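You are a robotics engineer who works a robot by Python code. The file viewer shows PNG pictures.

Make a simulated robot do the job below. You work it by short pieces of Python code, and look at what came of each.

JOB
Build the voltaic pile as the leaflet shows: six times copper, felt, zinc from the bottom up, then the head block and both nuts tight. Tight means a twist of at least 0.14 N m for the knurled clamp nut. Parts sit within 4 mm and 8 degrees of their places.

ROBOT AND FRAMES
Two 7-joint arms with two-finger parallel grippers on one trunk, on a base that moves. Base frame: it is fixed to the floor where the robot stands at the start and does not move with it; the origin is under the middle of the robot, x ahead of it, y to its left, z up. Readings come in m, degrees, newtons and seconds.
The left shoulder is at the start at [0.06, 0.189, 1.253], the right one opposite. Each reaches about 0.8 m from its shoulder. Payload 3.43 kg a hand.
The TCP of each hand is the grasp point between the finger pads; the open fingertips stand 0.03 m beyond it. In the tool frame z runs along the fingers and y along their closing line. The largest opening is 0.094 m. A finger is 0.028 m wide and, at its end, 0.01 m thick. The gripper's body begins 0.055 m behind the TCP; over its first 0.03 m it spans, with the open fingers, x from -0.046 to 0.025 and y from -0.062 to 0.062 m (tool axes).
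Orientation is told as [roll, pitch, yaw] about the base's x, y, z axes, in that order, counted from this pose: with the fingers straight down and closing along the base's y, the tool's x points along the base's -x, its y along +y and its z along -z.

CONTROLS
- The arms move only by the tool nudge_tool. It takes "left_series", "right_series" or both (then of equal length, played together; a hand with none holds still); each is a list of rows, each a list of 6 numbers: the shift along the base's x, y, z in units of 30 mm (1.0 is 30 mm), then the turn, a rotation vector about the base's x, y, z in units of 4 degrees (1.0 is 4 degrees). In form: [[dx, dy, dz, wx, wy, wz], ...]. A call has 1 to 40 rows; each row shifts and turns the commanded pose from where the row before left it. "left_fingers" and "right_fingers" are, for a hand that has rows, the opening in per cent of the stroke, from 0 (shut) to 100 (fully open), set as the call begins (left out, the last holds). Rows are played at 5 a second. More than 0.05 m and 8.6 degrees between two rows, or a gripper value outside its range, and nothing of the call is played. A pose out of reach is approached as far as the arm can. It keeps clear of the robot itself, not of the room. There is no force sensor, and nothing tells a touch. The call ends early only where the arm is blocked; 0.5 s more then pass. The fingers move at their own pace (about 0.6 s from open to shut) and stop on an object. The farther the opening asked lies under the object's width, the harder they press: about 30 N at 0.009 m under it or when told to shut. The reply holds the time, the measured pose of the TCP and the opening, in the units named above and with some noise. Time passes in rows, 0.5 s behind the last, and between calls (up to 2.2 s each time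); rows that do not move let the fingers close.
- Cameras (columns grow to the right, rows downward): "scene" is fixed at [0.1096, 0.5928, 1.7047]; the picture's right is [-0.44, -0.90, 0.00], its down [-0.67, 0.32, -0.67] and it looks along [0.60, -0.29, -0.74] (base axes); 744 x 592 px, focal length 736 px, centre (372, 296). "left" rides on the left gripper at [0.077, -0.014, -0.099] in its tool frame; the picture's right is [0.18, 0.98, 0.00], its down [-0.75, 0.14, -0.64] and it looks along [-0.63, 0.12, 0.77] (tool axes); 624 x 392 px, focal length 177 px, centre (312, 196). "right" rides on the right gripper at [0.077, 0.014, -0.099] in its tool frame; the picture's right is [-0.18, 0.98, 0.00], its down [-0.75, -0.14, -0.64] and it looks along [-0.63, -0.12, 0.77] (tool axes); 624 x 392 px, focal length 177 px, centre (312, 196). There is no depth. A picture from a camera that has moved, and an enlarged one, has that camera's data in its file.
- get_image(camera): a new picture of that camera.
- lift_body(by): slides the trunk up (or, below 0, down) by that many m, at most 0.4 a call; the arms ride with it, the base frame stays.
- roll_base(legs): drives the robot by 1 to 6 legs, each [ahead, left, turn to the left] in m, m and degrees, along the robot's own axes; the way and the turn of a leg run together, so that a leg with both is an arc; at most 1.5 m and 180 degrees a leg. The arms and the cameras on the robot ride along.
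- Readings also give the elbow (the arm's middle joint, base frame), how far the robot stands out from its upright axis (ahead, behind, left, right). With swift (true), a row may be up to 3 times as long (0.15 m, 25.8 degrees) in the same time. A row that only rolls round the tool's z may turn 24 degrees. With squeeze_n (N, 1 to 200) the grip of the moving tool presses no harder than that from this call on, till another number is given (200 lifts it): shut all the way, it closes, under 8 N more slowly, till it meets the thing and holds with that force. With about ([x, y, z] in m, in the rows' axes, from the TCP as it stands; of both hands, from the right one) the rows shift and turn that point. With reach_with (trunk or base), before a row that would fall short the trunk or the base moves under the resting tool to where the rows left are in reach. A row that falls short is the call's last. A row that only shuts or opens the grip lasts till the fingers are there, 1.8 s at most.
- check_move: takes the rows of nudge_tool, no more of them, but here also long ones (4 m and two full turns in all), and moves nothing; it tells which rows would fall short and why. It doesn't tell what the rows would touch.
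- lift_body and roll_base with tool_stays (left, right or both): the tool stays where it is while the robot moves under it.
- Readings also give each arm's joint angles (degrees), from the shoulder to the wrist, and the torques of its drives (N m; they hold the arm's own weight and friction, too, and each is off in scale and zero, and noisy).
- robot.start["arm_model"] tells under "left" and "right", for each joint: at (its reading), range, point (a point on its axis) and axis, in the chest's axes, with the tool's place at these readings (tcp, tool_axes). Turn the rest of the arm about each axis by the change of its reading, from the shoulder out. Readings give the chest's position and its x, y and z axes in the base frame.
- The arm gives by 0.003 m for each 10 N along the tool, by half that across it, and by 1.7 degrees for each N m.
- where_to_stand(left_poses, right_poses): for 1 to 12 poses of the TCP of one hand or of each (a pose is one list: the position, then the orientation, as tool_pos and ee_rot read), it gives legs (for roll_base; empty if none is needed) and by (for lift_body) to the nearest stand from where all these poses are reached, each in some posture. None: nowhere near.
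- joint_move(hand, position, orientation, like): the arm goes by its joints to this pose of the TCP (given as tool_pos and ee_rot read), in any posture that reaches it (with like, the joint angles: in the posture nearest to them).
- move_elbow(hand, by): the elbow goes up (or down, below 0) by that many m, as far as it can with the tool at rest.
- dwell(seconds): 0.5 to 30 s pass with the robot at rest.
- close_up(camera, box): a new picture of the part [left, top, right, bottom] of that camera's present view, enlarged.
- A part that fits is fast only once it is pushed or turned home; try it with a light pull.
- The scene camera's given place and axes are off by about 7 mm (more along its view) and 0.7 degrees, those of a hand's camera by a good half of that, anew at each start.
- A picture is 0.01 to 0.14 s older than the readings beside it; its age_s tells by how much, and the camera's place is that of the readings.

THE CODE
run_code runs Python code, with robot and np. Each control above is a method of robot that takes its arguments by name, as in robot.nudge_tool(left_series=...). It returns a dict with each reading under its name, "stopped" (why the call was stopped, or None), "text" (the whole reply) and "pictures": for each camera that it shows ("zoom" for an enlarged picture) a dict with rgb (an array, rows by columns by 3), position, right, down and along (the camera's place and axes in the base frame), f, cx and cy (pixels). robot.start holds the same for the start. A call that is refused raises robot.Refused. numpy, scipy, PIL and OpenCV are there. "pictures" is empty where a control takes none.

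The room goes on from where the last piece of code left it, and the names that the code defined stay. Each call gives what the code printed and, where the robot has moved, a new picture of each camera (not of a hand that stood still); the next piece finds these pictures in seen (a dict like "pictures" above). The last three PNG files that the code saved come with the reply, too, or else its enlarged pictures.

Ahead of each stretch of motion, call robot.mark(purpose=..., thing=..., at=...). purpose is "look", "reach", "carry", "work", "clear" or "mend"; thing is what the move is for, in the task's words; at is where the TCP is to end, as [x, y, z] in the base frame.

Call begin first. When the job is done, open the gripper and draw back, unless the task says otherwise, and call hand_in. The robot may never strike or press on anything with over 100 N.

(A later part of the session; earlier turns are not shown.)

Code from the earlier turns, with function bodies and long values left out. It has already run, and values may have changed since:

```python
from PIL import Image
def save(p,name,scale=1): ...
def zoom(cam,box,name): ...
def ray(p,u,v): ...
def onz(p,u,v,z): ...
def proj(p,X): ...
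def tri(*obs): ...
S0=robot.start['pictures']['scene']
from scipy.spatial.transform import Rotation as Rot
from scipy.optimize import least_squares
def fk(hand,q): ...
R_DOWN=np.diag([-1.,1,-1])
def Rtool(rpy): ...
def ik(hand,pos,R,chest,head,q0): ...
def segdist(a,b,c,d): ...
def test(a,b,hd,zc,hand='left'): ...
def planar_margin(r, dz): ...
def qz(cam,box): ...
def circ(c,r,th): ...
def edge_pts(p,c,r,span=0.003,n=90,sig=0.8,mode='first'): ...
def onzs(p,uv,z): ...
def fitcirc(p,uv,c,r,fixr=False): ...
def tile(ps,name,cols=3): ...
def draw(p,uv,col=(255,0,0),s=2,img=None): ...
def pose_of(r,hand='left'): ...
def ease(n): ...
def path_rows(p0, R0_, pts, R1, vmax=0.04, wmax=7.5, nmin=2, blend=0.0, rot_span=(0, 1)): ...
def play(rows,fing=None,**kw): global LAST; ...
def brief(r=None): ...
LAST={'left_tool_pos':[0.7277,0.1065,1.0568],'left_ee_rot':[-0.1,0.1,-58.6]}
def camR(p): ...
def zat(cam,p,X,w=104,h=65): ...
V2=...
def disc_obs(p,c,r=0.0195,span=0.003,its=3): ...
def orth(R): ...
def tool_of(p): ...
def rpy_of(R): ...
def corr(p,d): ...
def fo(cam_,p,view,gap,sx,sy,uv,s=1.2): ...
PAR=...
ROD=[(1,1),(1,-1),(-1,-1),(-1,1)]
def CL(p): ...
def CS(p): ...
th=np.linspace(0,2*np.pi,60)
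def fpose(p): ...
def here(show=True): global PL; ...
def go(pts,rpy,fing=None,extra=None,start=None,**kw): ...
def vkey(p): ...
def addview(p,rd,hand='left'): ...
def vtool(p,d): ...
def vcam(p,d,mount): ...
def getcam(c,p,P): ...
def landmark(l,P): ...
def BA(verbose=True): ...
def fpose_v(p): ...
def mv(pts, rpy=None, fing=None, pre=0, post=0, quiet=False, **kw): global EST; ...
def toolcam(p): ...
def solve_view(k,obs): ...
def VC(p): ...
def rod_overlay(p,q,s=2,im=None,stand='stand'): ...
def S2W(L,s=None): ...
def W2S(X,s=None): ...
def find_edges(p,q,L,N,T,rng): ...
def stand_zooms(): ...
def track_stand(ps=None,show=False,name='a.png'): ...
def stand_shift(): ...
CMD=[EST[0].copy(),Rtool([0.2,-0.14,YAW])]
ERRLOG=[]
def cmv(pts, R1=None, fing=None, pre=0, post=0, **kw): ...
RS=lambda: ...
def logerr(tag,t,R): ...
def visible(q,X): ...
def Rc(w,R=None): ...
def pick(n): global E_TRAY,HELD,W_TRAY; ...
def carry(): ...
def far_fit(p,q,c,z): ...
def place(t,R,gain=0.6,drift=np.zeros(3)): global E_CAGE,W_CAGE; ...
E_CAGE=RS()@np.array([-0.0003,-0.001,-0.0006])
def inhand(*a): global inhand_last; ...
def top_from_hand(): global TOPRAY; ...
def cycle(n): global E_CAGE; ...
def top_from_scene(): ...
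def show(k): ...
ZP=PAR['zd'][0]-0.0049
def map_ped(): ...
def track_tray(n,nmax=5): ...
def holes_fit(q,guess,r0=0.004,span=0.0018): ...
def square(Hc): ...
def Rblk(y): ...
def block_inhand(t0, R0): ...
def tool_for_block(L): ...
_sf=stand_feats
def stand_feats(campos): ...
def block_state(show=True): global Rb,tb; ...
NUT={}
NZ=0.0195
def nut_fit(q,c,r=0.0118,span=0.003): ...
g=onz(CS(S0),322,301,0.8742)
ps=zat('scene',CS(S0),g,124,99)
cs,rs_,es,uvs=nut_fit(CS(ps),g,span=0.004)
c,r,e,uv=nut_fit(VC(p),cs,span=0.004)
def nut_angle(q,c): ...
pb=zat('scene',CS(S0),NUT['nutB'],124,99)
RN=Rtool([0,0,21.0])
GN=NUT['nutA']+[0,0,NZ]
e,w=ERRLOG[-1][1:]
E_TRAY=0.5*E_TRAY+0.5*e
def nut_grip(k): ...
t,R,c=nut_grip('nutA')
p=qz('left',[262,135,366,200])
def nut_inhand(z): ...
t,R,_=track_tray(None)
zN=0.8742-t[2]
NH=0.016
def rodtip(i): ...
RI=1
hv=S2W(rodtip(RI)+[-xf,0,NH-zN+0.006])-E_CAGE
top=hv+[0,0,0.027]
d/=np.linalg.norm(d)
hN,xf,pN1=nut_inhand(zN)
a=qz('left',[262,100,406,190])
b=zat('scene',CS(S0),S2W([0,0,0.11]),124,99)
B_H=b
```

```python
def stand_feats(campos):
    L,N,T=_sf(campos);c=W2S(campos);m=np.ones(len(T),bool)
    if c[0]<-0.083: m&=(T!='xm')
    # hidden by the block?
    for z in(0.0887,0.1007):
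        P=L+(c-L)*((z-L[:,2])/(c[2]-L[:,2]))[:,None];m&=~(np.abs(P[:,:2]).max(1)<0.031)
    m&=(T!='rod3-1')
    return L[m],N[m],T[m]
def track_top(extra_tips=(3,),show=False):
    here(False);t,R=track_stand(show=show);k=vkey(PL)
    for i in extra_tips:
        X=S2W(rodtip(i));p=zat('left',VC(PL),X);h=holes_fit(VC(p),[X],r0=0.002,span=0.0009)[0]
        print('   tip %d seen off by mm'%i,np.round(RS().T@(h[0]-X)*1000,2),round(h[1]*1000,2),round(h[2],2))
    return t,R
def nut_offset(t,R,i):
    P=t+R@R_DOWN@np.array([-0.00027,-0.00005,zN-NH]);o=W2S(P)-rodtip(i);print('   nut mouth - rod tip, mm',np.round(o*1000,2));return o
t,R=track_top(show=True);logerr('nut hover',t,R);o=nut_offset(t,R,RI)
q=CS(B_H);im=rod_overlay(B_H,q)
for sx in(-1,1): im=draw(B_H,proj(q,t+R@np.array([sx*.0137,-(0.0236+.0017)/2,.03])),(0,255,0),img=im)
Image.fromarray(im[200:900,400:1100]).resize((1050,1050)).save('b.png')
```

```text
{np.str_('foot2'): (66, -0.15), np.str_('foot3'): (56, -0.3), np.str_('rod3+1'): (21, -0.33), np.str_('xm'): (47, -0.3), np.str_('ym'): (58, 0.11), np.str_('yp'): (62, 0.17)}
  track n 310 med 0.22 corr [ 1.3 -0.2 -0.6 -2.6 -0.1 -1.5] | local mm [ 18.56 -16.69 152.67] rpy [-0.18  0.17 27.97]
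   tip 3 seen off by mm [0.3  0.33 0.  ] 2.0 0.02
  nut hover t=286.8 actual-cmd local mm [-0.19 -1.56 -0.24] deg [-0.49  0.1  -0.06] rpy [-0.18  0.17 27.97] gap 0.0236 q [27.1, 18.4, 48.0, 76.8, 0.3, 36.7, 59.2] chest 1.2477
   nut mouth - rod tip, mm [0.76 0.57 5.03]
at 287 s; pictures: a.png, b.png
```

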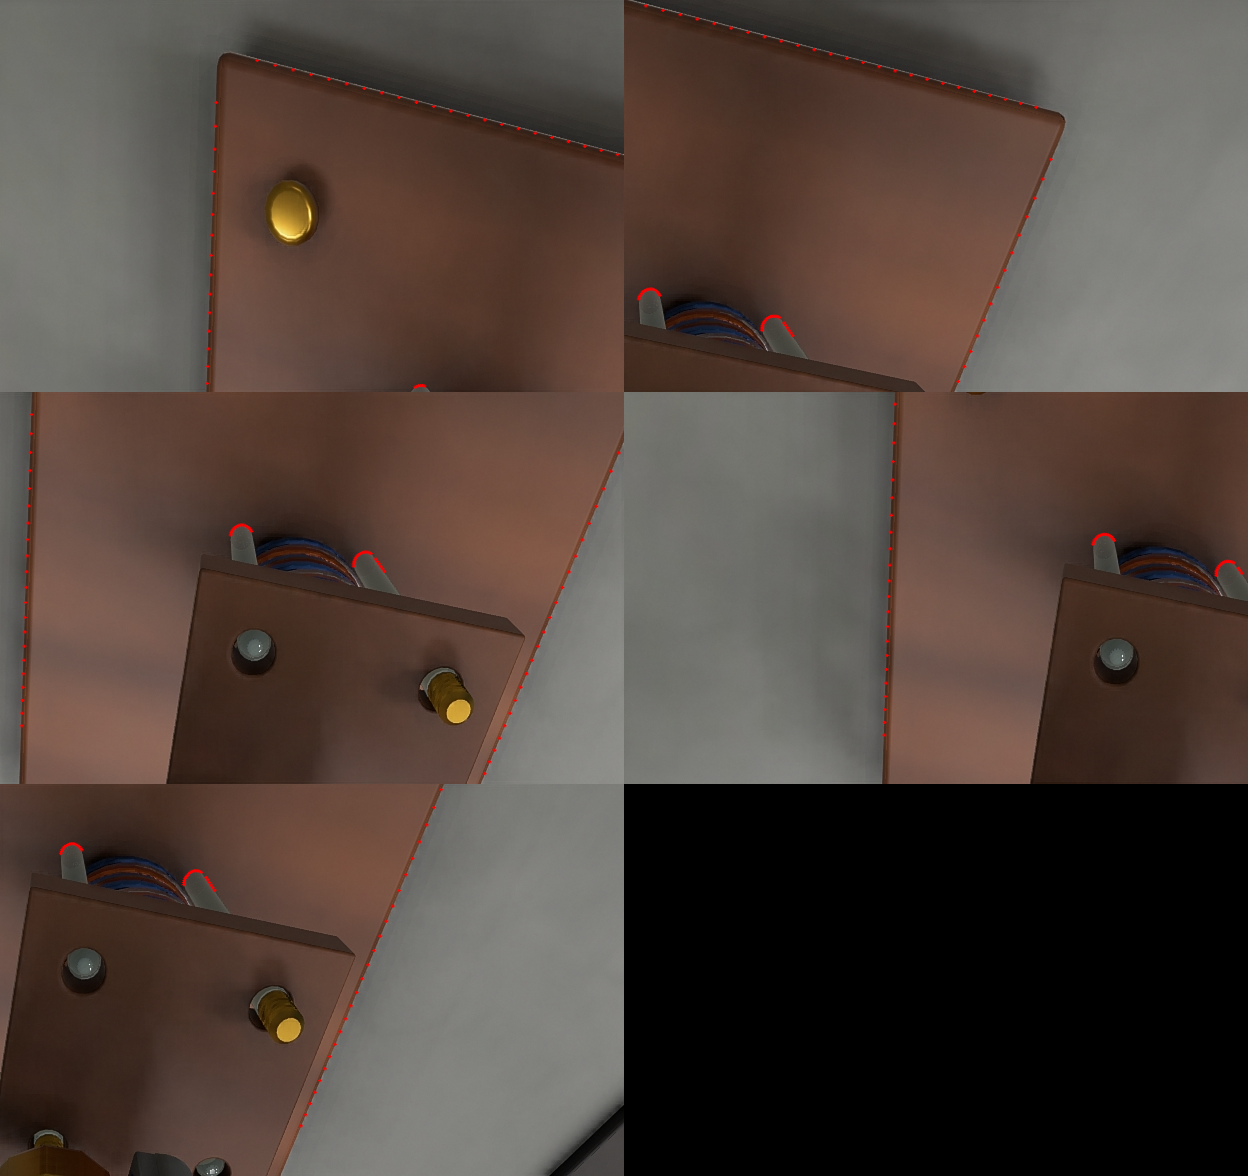

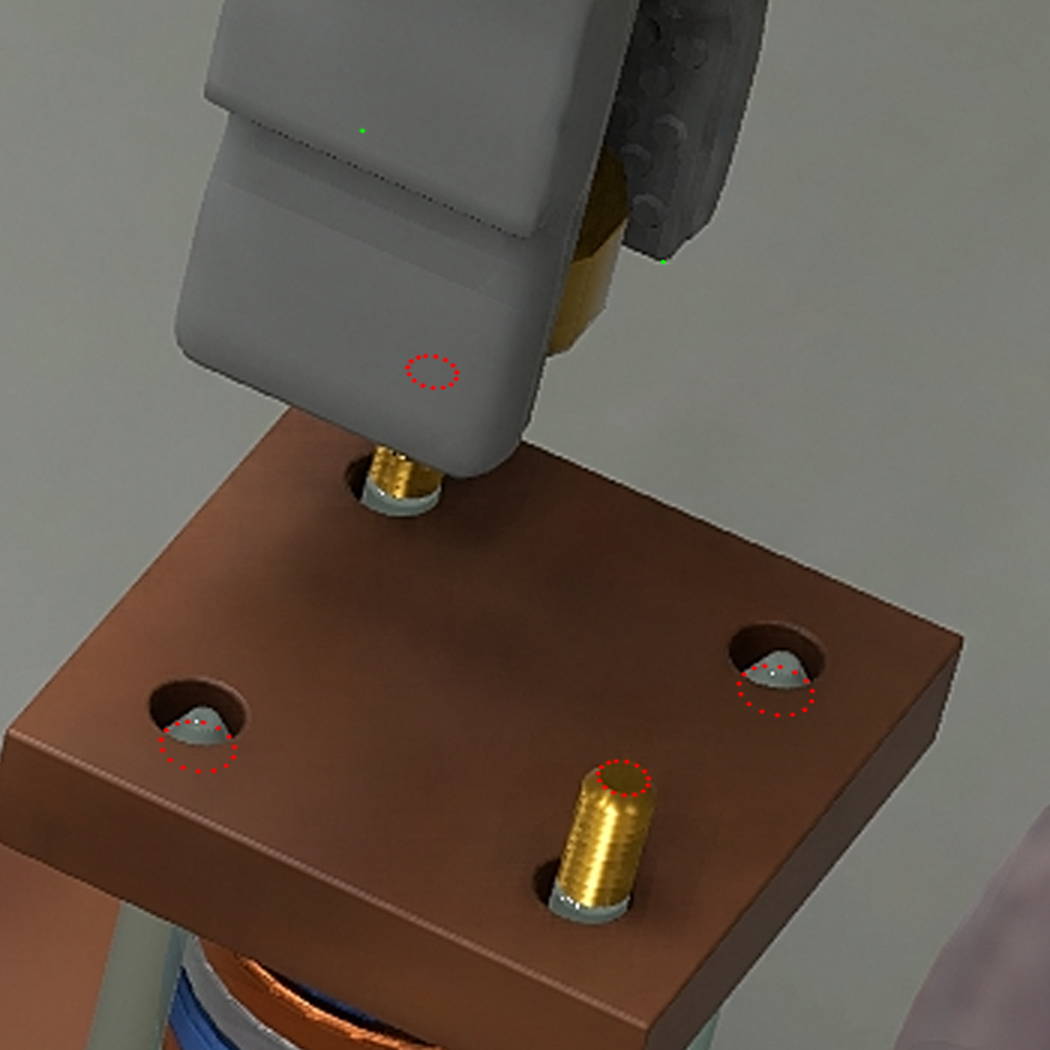

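```python
cmv([CMD[0]+RS()@np.array([-0.0003,-0.00015,-0.008])],vmax=0.004)
t,R=track_top();logerr('nut on',t,R);o=nut_offset(t,R,RI);hN,xf,pN2=nut_inhand(zN);print(LAST['left_joint torques']);print([l for l in LAST['text'].split('\n') if 'allow' in l]);stand_shift()
b=zat('scene',CS(S0),S2W([0,0,0.11]),124,99);tile([pN1['rgb'],pN2['rgb'],b['rgb'][50:442,60:684]],'a.png',2)
```

```text
track n 281 med 0.23 corr [ 0.4  0.2 -0.4 -1.9 -0.3  0.5] | local mm [ 18.34 -16.43 144.37] rpy [-0.16  0.15 27.97]
   tip 3 seen off by mm [0.29 0.31 0.  ] 1.99 0.02
  nut on t=287.6 actual-cmd local mm [-0.11 -1.15 -0.54] deg [-0.46  0.09 -0.06] rpy [-0.16  0.15 27.97] gap 0.0236 q [27.1, 19.4, 48.4, 76.4, 0.3, 35.7, 59.2] chest 1.2477
   nut mouth - rod tip, mm [ 0.56  0.84 -3.27]
   nut in hand: hole mm [-0.29 -0.07] r 3.99 0.08 x by far edge -0.79
[-1.6, -16.41, -9.67, -5.38, -0.07, 0.06, -0.06]
["left joints allow a turn about the tool's z of: [230.0, -110.0]"]
  stand shift mm [([-0.0, 0.01], 0.99), ([-0.0, 0.09], 0.7)]
at 288 s; pictures: scene, left, a.png
```

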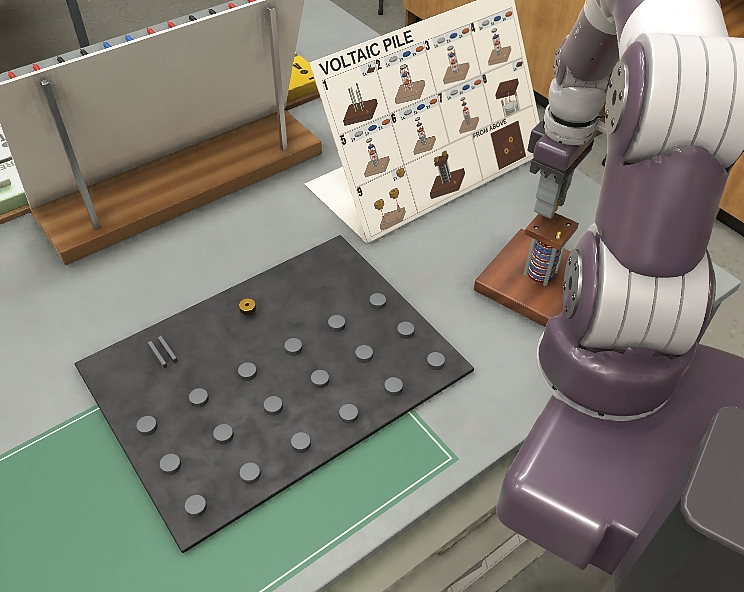

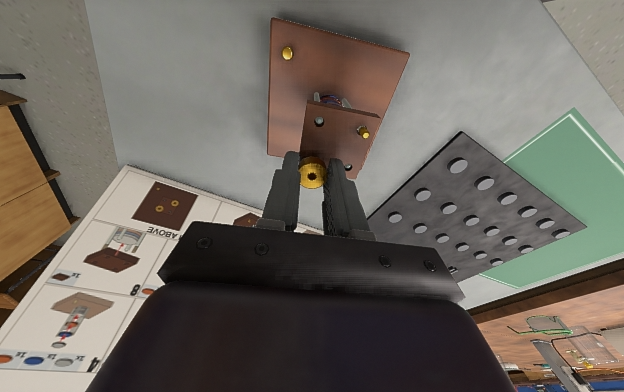

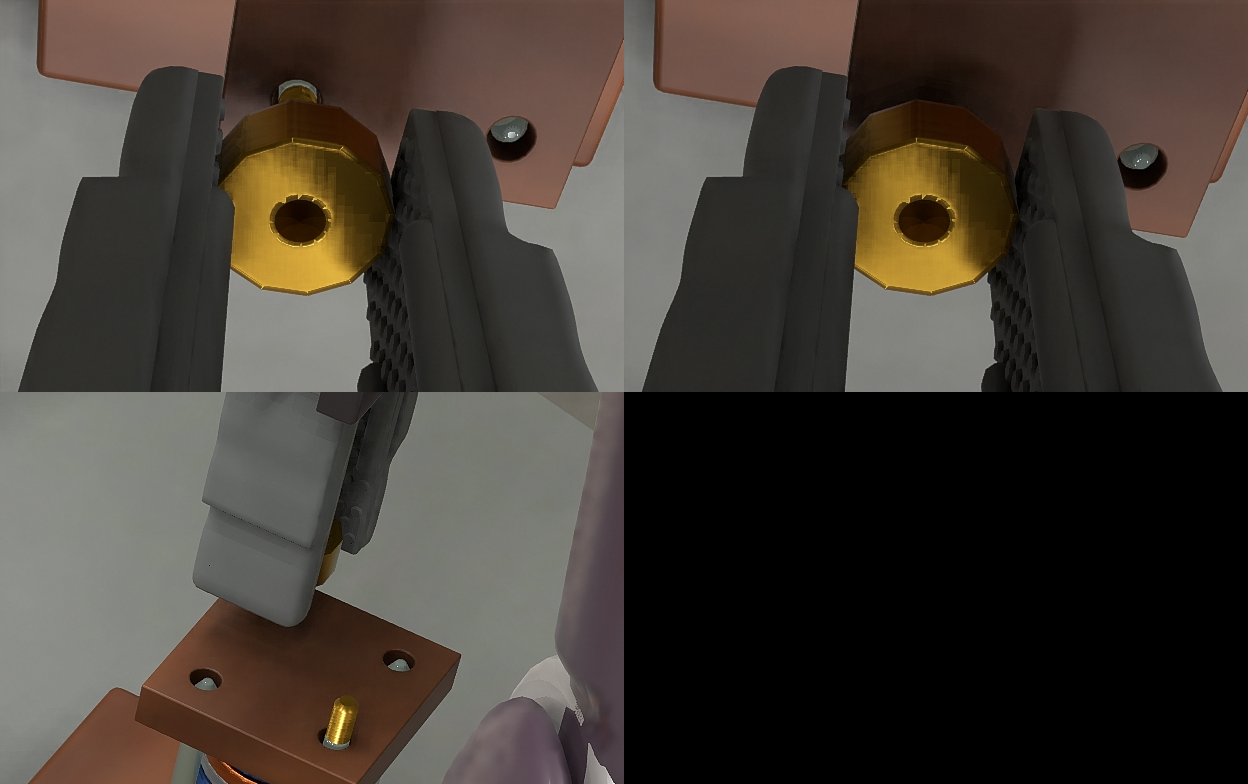

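```python
cmv([CMD[0]+RS()@np.array([-0.0001,-0.0003,-0.004])],vmax=0.003)
t,R=track_top();logerr('nut on',t,R);o=nut_offset(t,R,RI);hN,xf,pN2=nut_inhand(zN);print(LAST['left_joint torques'])
tile([pN1['rgb'],pN2['rgb']],'a.png',2)
```

```text
track n 279 med 0.24 corr [ 0.8  0.   0.3 -1.5  0.1 -1.3] | local mm [ 18.05 -17.   140.79] rpy [-0.21  0.15 27.99]
   tip 3 seen off by mm [0.31 0.37 0.  ] 2.0 0.01
  nut on t=288.5 actual-cmd local mm [-0.29 -1.41 -0.13] deg [-0.5   0.06 -0.04] rpy [-0.21  0.15 27.99] gap 0.0236 q [27.0, 19.8, 48.6, 76.2, 0.3, 35.2, 59.2] chest 1.2477
   nut mouth - rod tip, mm [ 0.28  0.24 -6.85]
   nut in hand: hole mm [-0.59 -0.15] r 4.01 0.05 x by far edge -1.13
[-1.93, -16.12, -9.51, -5.15, -0.09, 0.23, -0.05]
at 288 s; pictures: scene, left, a.png
```

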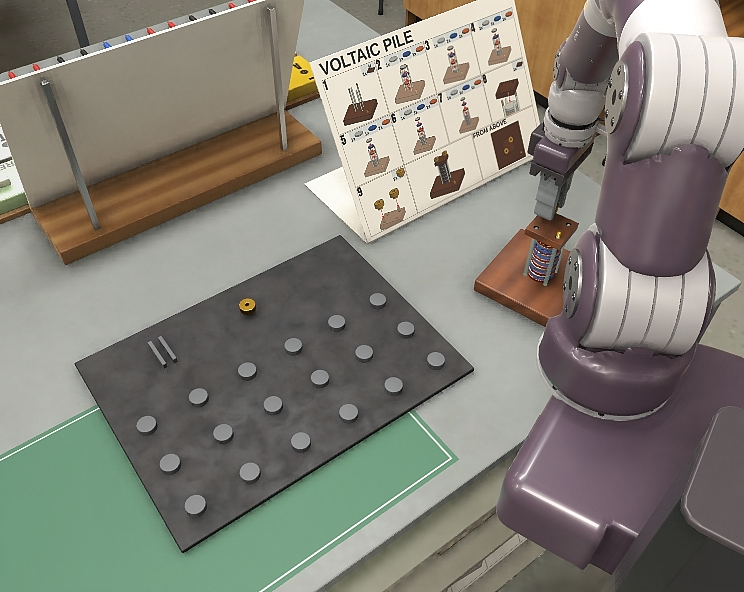

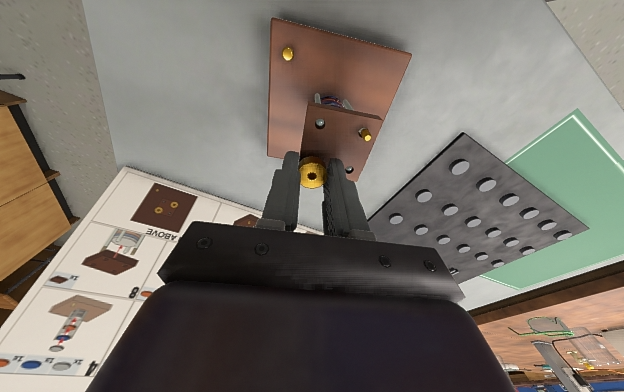

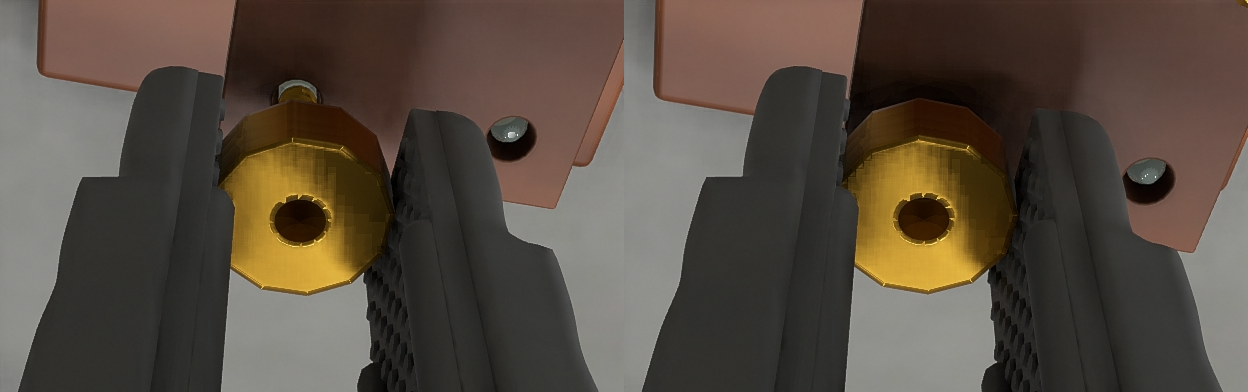

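```python
def spin(deg,dz=0.0,fing=None,pre=0,wmax=22,dxy=(0,0),dz_end=0.0,**kw):
    # deg>0: clockwise from above
    a=abs(deg);sg=-np.sign(deg)
    if a<=16: steps=[a/2,a/2]
    else:
        e=min(8.0,wmax);n=int(np.ceil((a-2*e)/wmax));steps=[e]+[(a-2*e)/n]*n+[e]
    rows=[[0,0,0,0,0,sg*s/4] for s in steps]
    rows[0][:3]=[dxy[0]/0.03,dxy[1]/0.03,dz/0.03];rows[-1][2]+=dz_end/0.03
    r=play([[0]*6]*pre+rows,fing,**kw)
    CMD[0]=CMD[0]+[dxy[0],dxy[1],dz+dz_end];CMD[1]=Rot.from_euler('z',sg*a,degrees=True).as_matrix()@CMD[1]
    print('  spin',deg,'t',r['t'],'local mm',np.round(W2S(r['left_tool_pos'])*1000,1),'rot',r['left_ee_rot'],'gap',r['left_finger_gap'],'q',r['left_joint angles'],'tau',r['left_joint torques'])
    if r['stopped']: print(r['text']);raise RuntimeError('stopped')
    return r
def scene_nut(i,z,name=None):
    X=S2W(np.r_[rodtip(i)[:2],z]);b=zat('scene',CS(S0),S2W(np.r_[rodtip(i)[:2],0.115]),124,99);q=CS(b)
    if name:
        im=draw(b,proj(q,circ(X,.0124,th[::2])),(255,0,0),s=3);im=draw(b,proj(q,circ(X,.0034,th[::4])),(0,255,0),s=3,img=im)
        Image.fromarray(np.clip((im[450:1400,600:1650]/255.)**0.7*255,0,255).astype(np.uint8)).save(name)
    return b
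robot.mark(purpose='work',thing='first nut',at=S2W(np.r_[rodtip(RI)[:2],0.1356]).tolist())
spin(210,dz=-0.0008,wmax=16)
here(False);addview(PL,LAST);print(np.round(W2S(fpose_v(PL)[0])*1000,1));hN,xf,pN3=nut_inhand(zN);stand_shift()
b=scene_nut(RI,0.1217,'b.png');tile([pN2['rgb'],pN3['rgb']],'a.png',2)
```

```text
spin 210 t 292.0 local mm [ 17.7 -17.7 139.5] rot [-0.4, 0.0, 177.8] gap 0.0229 q [26.7, 20.0, 49.1, 75.2, -0.5, 35.9, -149.9] tau [-1.87, -17.97, -9.79, -5.6, -0.01, -0.59, -0.04]
[ 17.8 -18.6 141. ]
   nut in hand: hole mm [ 0.3  -0.18] r 3.36 0.03 x by far edge 0.29
  stand shift mm [([-0.0, 0.01], 1.0), ([-0.04, 0.07], 0.74)]
at 292 s; pictures: scene, left, b.png, a.png
```

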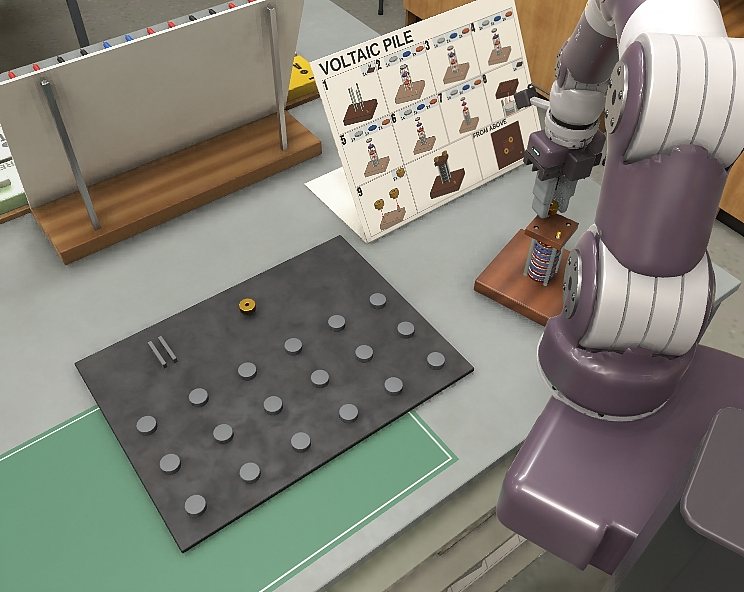

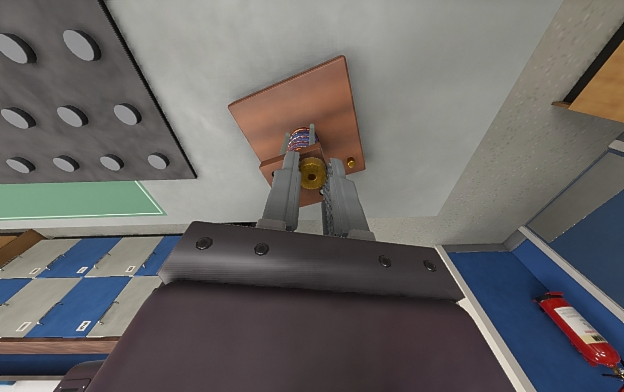

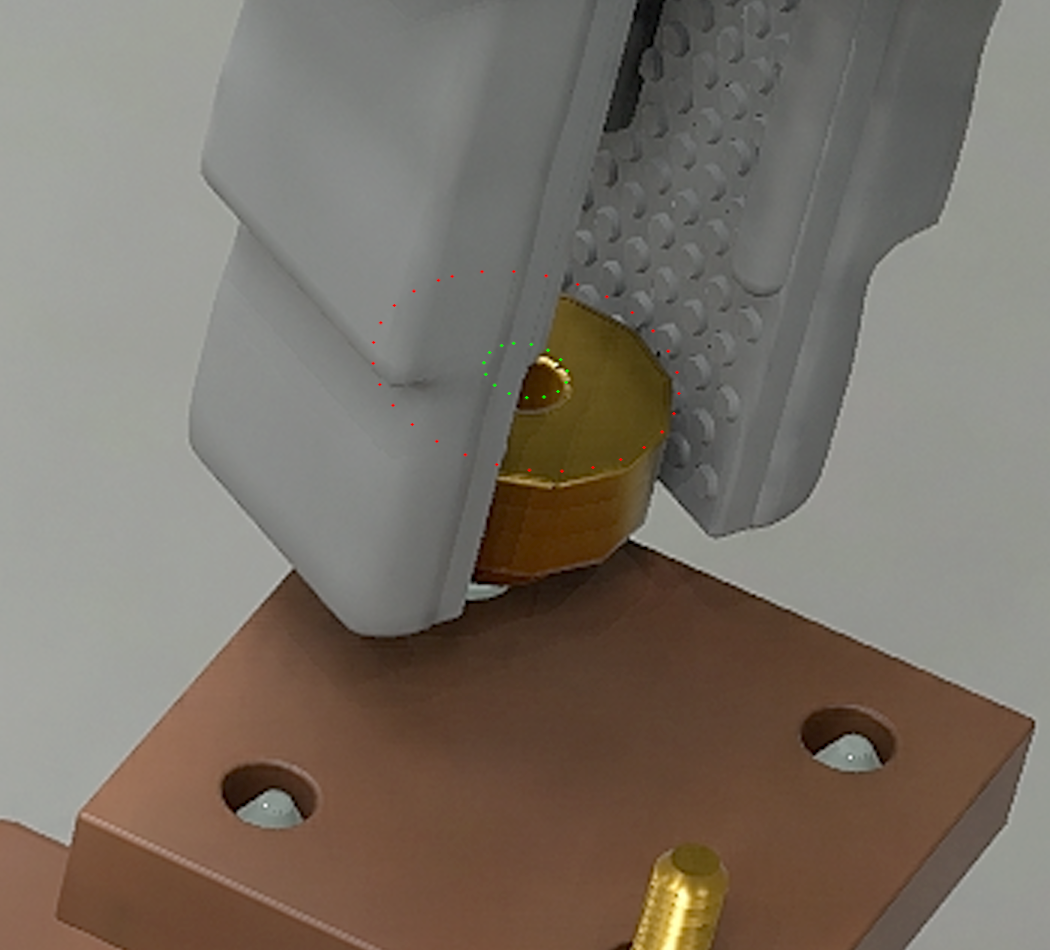

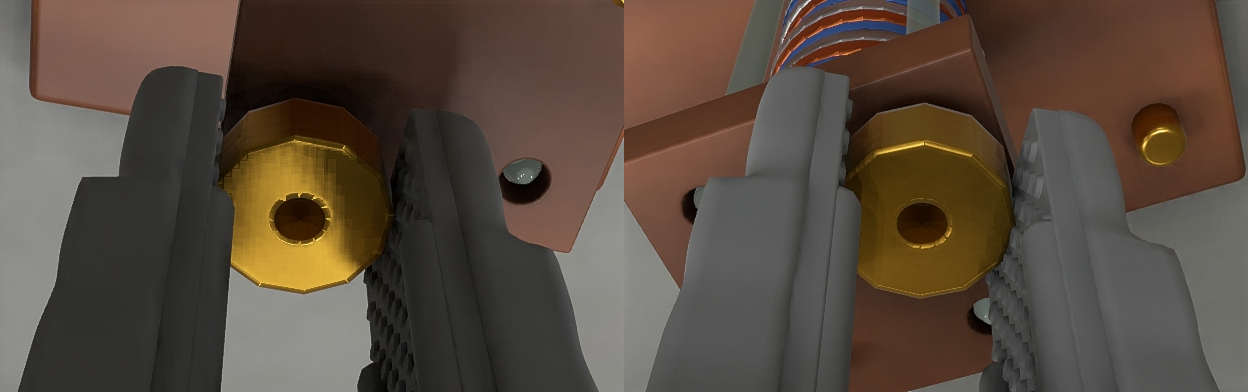

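```python
def fit_corners(b,pts,i,z0):
    q=CS(b);uv=(np.array(pts,float)+[600,450]+.5)/3
    def f(x):
        X=onzs(q,uv,x[0]+PAR['stand'][4])[:,:2]-S2W(rodtip(i))[:2]-x[1:3];return np.r_[(np.hypot(*X.T)-0.0123)*1e4,x[1:3]/0.0002]
    s=least_squares(f,[z0,0,0],x_scale=0.001);print(s.x,np.round(s.fun,1))
fit_corners(b,[(555,487),(672,378),(565,298),(640,468),(668,428),(628,327)],RI,0.12)
spin(-300,fing=38,pre=1)
here(False);addview(PL,LAST);print(np.round(W2S(fpose_v(PL)[0])*1000,1))
def scene_nut_fit(i,z0,name='b.png'):
    b=zat('scene',CS(S0),S2W(np.r_[rodtip(i)[:2],0.115]),124,99);q=CS(b);X=S2W(np.r_[rodtip(i)[:2],z0])
    c,r,e,uv=nut_fit(q,X,r=0.012,span=0.002)
    o,d=ray(q,*proj(q,c));A=S2W(rodtip(i))[:2];s=((A-o[:2])@d[:2])/(d[:2]@d[:2]);P=W2S(o+d*s)
    print('   nut top by scene: z mm',round(P[2]*1000,2),'off axis',np.round((P[:2]-rodtip(i)[:2])*1000,2),'r',round(r*1000,2),round(e,2),'corner angle',np.round(nut_angle(q,o+d*s),2))
    im=draw(b,uv,s=3);Image.fromarray(np.clip((im[450:1400,600:1650]/255.)**0.7*255,0,255).astype(np.uint8)).save(name)
    return P[2]
zt=scene_nut_fit(RI,0.120)
t,R=fpose_v(PL);hN,xf,p4=nut_inhand(zt-W2S(t)[2]);save(p4,'a.png')
```

```text
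[ 0.12   -0.0002 -0.0002] [ 0.   1.   0.1  2.8 -3.1  0.9 -1.  -1. ]
  spin -300 t 295.9 local mm [ 17.7 -17.2 139.5] rot [0.0, -0.1, 118.2] gap 0.0362 q [26.9, 20.1, 48.6, 75.9, 0.1, 35.5, 149.7] tau [-2.27, -16.08, -9.68, -5.42, -0.12, -0.03, -0.1]
[ 16.7 -15.6 139.9]
   nut top by scene: z mm 120.09 off axis [0.05 0.02] r 12.37 0.13 corner angle [5.   0.06]
   nut in hand: hole mm [0.33 0.19] r 4.06 0.04 x by far edge -0.36
at 296 s; pictures: scene, left, b.png, a.png
```

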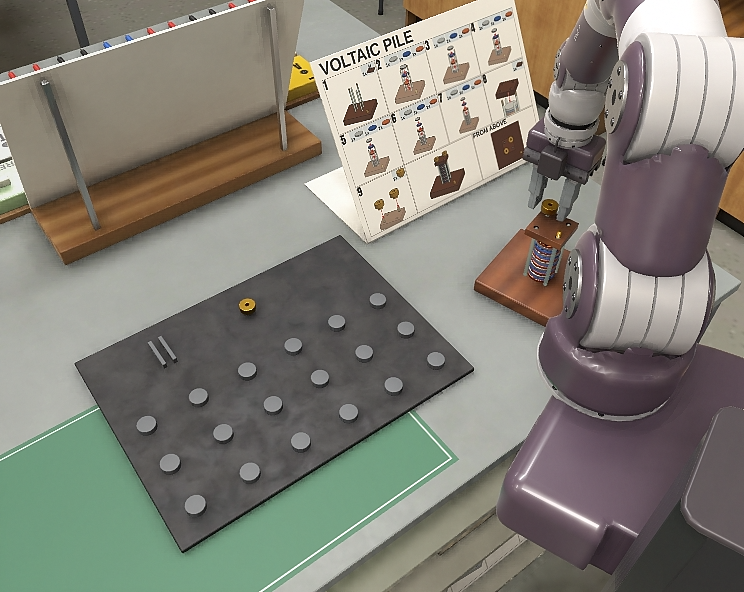

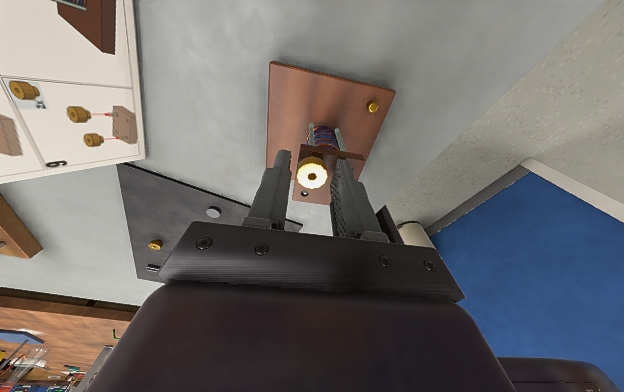

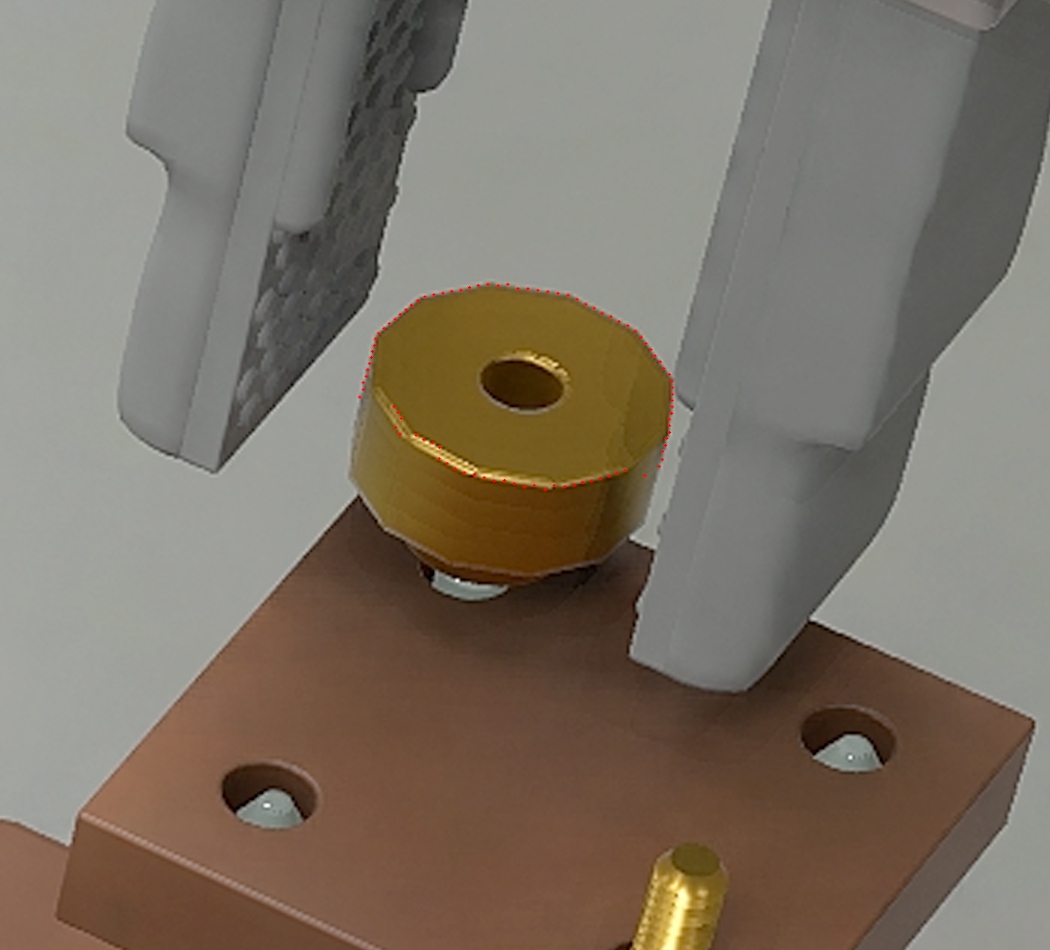

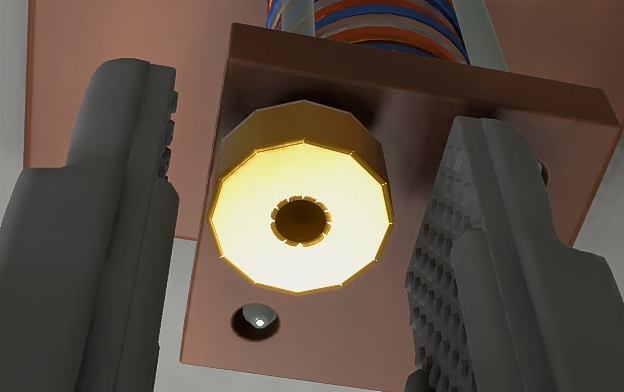

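```python
spin(300,dz=-0.0008,dz_end=-0.0008,fing=22,pre=2,wmax=18)
here(False);addview(PL,LAST);hN,xf,p5=nut_inhand(zN);stand_shift()
b=scene_nut(RI,0.118,'b.png');save(p5,'a.png')
```

```text
spin 300 t 300.5 local mm [ 16.7 -16.9 138.6] rot [-0.2, 0.0, 177.9] gap 0.0243 q [26.7, 20.6, 48.0, 76.3, -0.6, 35.1, -149.8] tau [-2.45, -16.23, -8.93, -4.8, 0.04, -0.31, -0.07]
   nut in hand: hole mm [ 0.09 -0.11] r 3.39 0.04 x by far edge 0.12
  stand shift mm [([0.02, 0.02], 0.99), ([-0.04, 0.07], 0.74)]
at 300 s; pictures: scene, left, b.png, a.png
```

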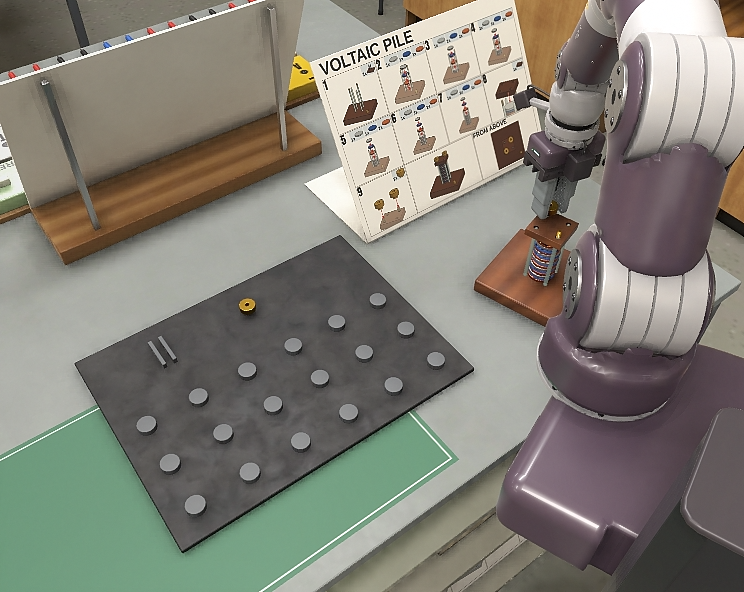

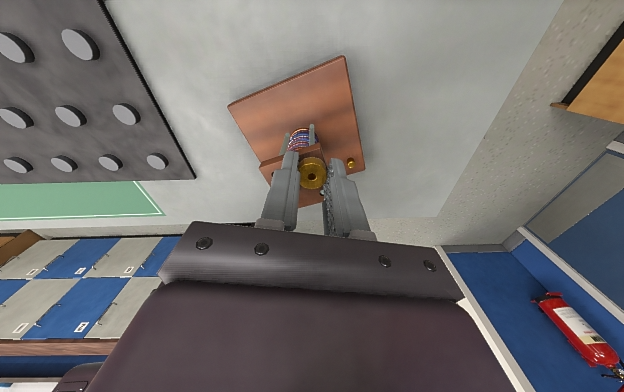

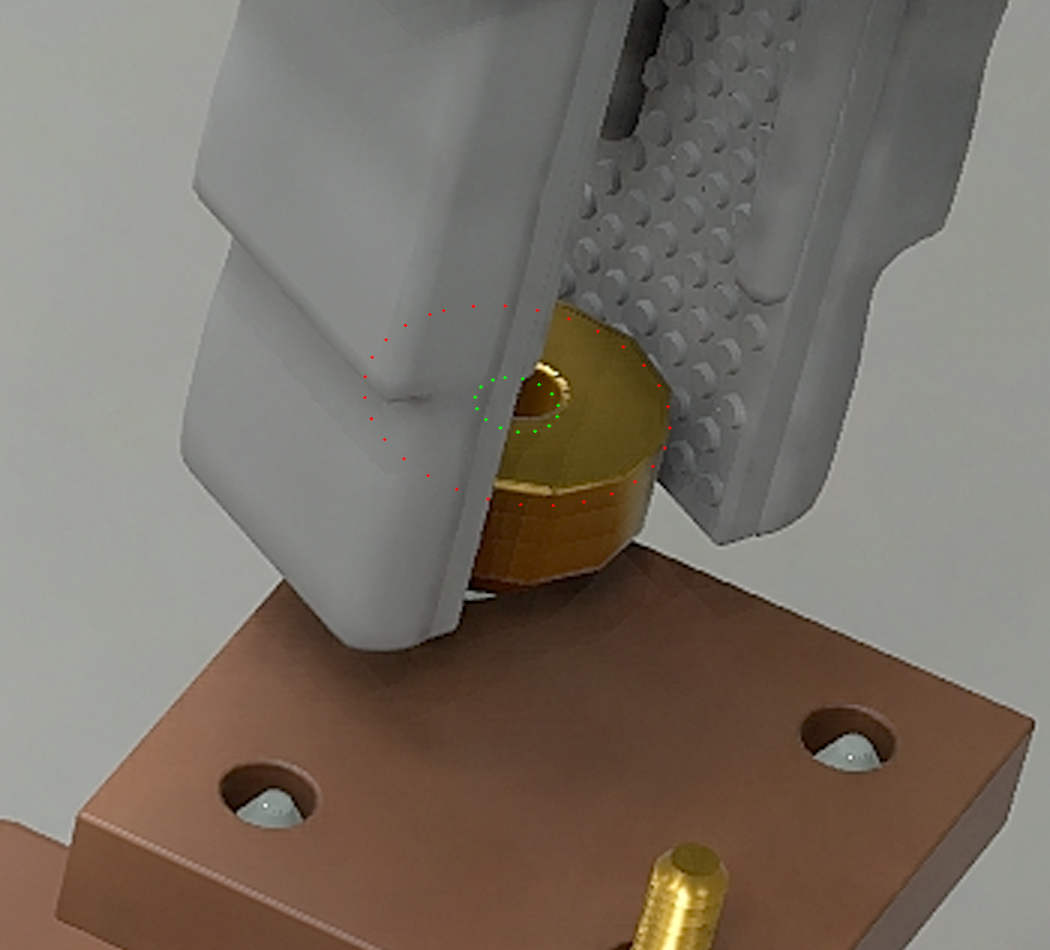

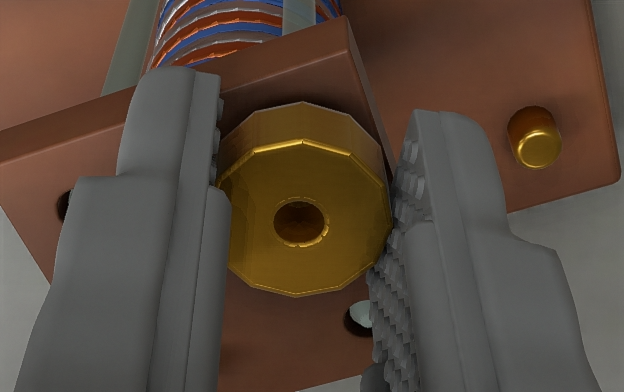

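```python
def back(i,z0,deg=300):
    spin(-deg,fing=38,pre=1)
    here(False);addview(PL,LAST);zt=scene_nut_fit(i,z0)
    t,R=fpose_v(PL);z=zt-0.5*(W2S(t)[2]+W2S(LAST['left_tool_pos'])[2]);hN,xf,p=nut_inhand(z);print('   nut top under TCP mm',round(z*1000,1))
    return zt,hN,z
zt=0.1193
for s in range(2):
    zt,hN,z=back(RI,zt)
    assert zt>0.1179 and np.abs(hN[:2]).max()<0.0012
    spin(300,dz=-0.0002,dz_end=-0.0005,fing=22,pre=2);zt-=0.00083
    assert LAST['left_joint torques'][6]>-0.2
zt,hN,z=back(RI,zt);stand_shift()
# the block's top, from its corner in both cameras
p=qz('left',[262,125,406,215]);save(p,'a.png',2);PBK=p
```

```text
spin -300 t 304.7 local mm [ 17.6 -16.2 139. ] rot [0.0, 0.1, 118.1] gap 0.0364 q [26.8, 20.5, 48.2, 76.3, -0.1, 35.1, 149.8] tau [-2.08, -17.08, -9.3, -4.93, -0.06, -0.06, -0.11]
   nut top by scene: z mm 119.28 off axis [0.05 0.02] r 12.37 0.12 corner angle [4.91 0.07]
   nut in hand: hole mm [0.7  0.21] r 4.06 0.05 x by far edge 0.08
   nut top under TCP mm -19.6
  spin 300 t 308.8 local mm [ 16.4 -17.9 136.7] rot [-0.1, 0.0, 177.6] gap 0.023 q [26.8, 20.6, 48.1, 76.4, -0.3, 34.9, -150.2] tau [-1.3, -15.57, -8.91, -4.09, -0.15, 0.54, -0.03]
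  spin -300 t 312.7 local mm [ 17.3 -15.4 136.6] rot [0.1, 0.0, 118.2] gap 0.0358 q [27.0, 21.0, 47.2, 77.2, 0.2, 34.5, 149.6] tau [-1.92, -16.54, -9.5, -5.51, -0.1, 0.07, -0.07]
   nut top by scene: z mm 118.47 off axis [0.08 0.03] r 12.37 0.13 corner angle [-9.29  0.06]
   nut in hand: hole mm [-0.16  0.14] r 4.05 0.05 x by far edge -0.81
   nut top under TCP mm -18.7
  spin 300 t 316.9 local mm [ 16.9 -17.6 136.3] rot [0.0, 0.2, 177.8] gap 0.0242 q [26.9, 20.9, 47.2, 77.7, 0.0, 33.9, -150.7] tau [0.08, -17.48, -9.73, -5.08, -0.32, 0.48, -0.07]
  spin -300 t 320.8 local mm [ 18.  -16.7 136.8] rot [0.3, 0.0, 118.3] gap 0.0361 q [27.0, 21.5, 46.6, 77.5, 0.3, 34.4, 149.4] tau [-1.71, -16.69, -9.39, -5.27, -0.06, 0.04, -0.08]
   nut top by scene: z mm 117.66 off axis [0.1  0.03] r 12.37 0.15 corner angle [-9.89  0.07]
   nut in hand: hole mm [0.49 0.36] r 4.06 0.05 x by far edge -0.11
   nut top under TCP mm -19.4
  stand shift mm [([0.03, 0.02], 0.99), ([-0.03, 0.07], 0.74)]
at 321 s; pictures: scene, left, b.png, a.png
```

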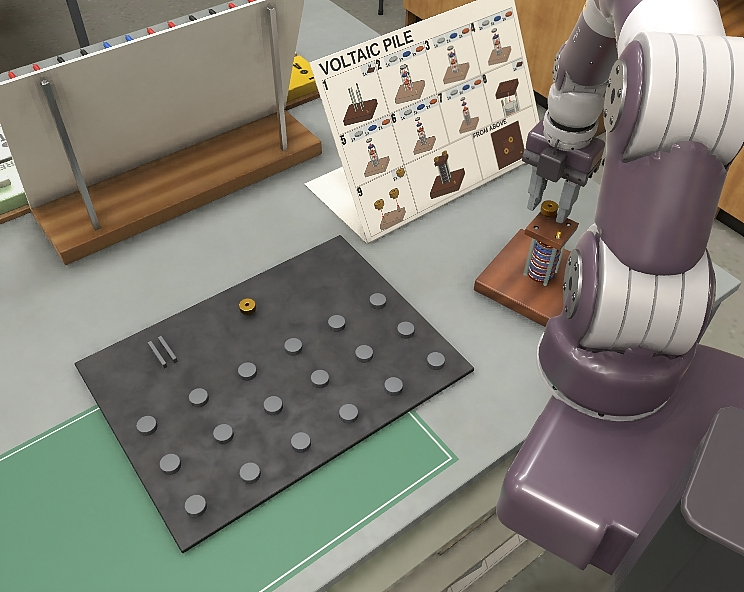

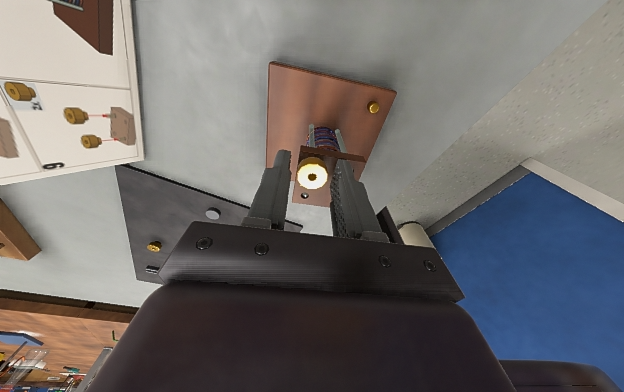

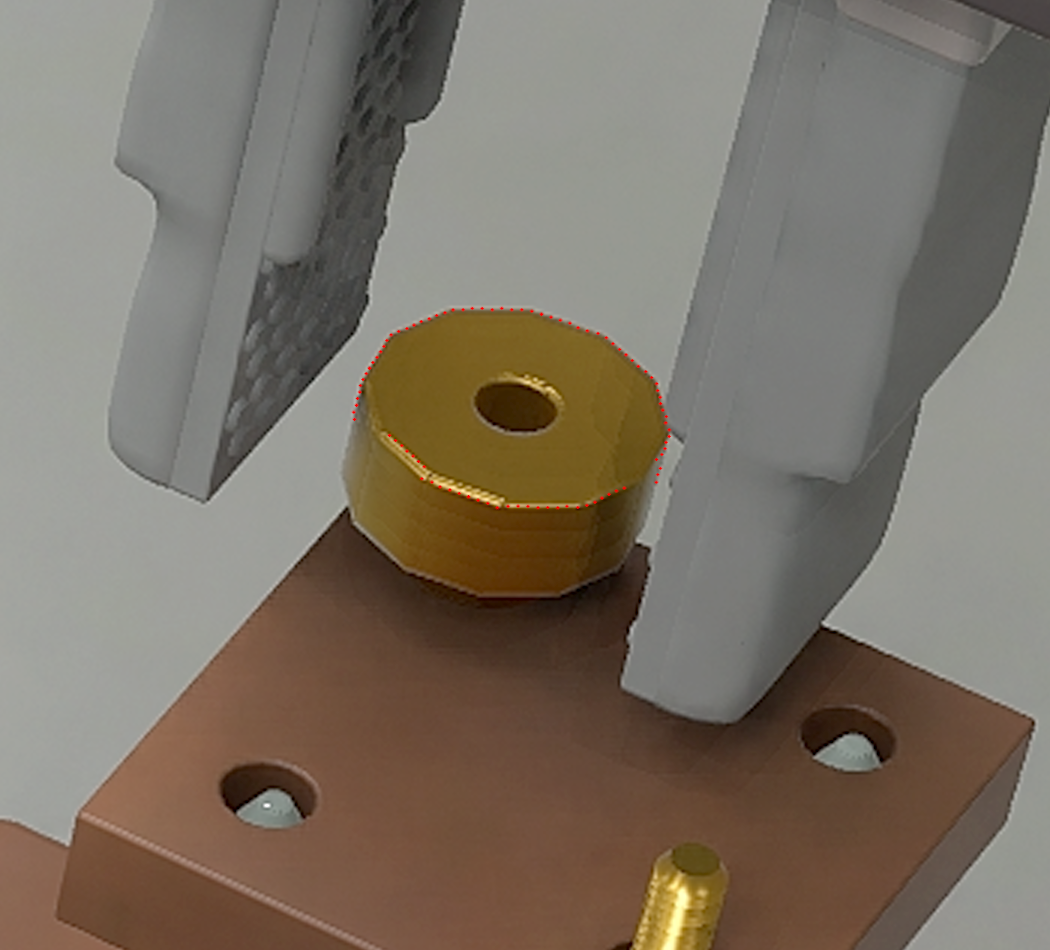

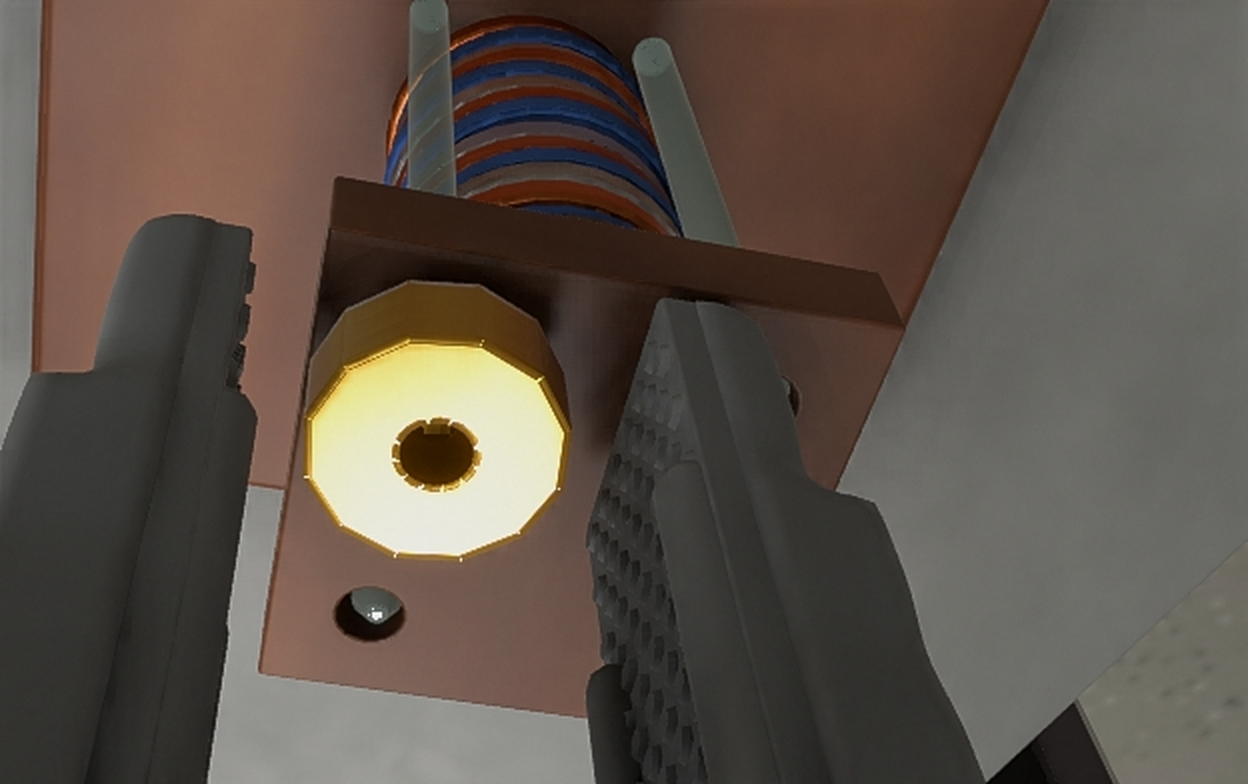

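```python
b=zat('scene',CS(S0),S2W(np.r_[rodtip(RI)[:2],0.115]),124,99);q=CS(b);h=VC(PBK)
sc=lambda u,v:(q,(u+600.5)/3,(v+450.5)/3);hc=lambda u,v:(h,(u+.5)/2,(v+.5)/2)
for nm,a,c_ in(('corner --',sc(1035,721),hc(905,327)),('corner ++',sc(79,815),hc(258,671)),('nut hole',sc(516,405),hc(437,455)),('hole ++',sc(270,795),hc(369,614))):
    X,e=tri(a,c_);print(nm,np.round(W2S(X)*1000,2),np.round(e[0]*1000,2))
# nut height: scene picture of the other nut on the tray, and the tray's level
print('tray z',tri((VC(V2['C1']),550,76),(CS(S0),182.5,549))[0], 'pedestal top',ZP)
im=None
for z,col in((0.1005,(255,0,0)),(0.1017,(0,255,0))): im=draw(b,proj(q,circ(S2W(np.r_[rodtip(RI)[:2],z]),.0068,th)),col,s=6,img=im)
Image.fromarray(np.clip((im[1750:2300,1850:2650]/255.)**0.5*255,0,255).astype(np.uint8)).save('a.png')
```

```text
corner -- [-28.11 -28.43 100.12] 0.0
corner ++ [ 29.43  29.14 100.03] 0.13
nut hole [ 17.21 -16.9  118.37] 0.06
hole ++ [ 18.01  17.85 100.28] 0.12
tray z [0.5159 0.6292 0.8582] pedestal top 0.8668237182418038
at 321 s; pictures: a.png
```

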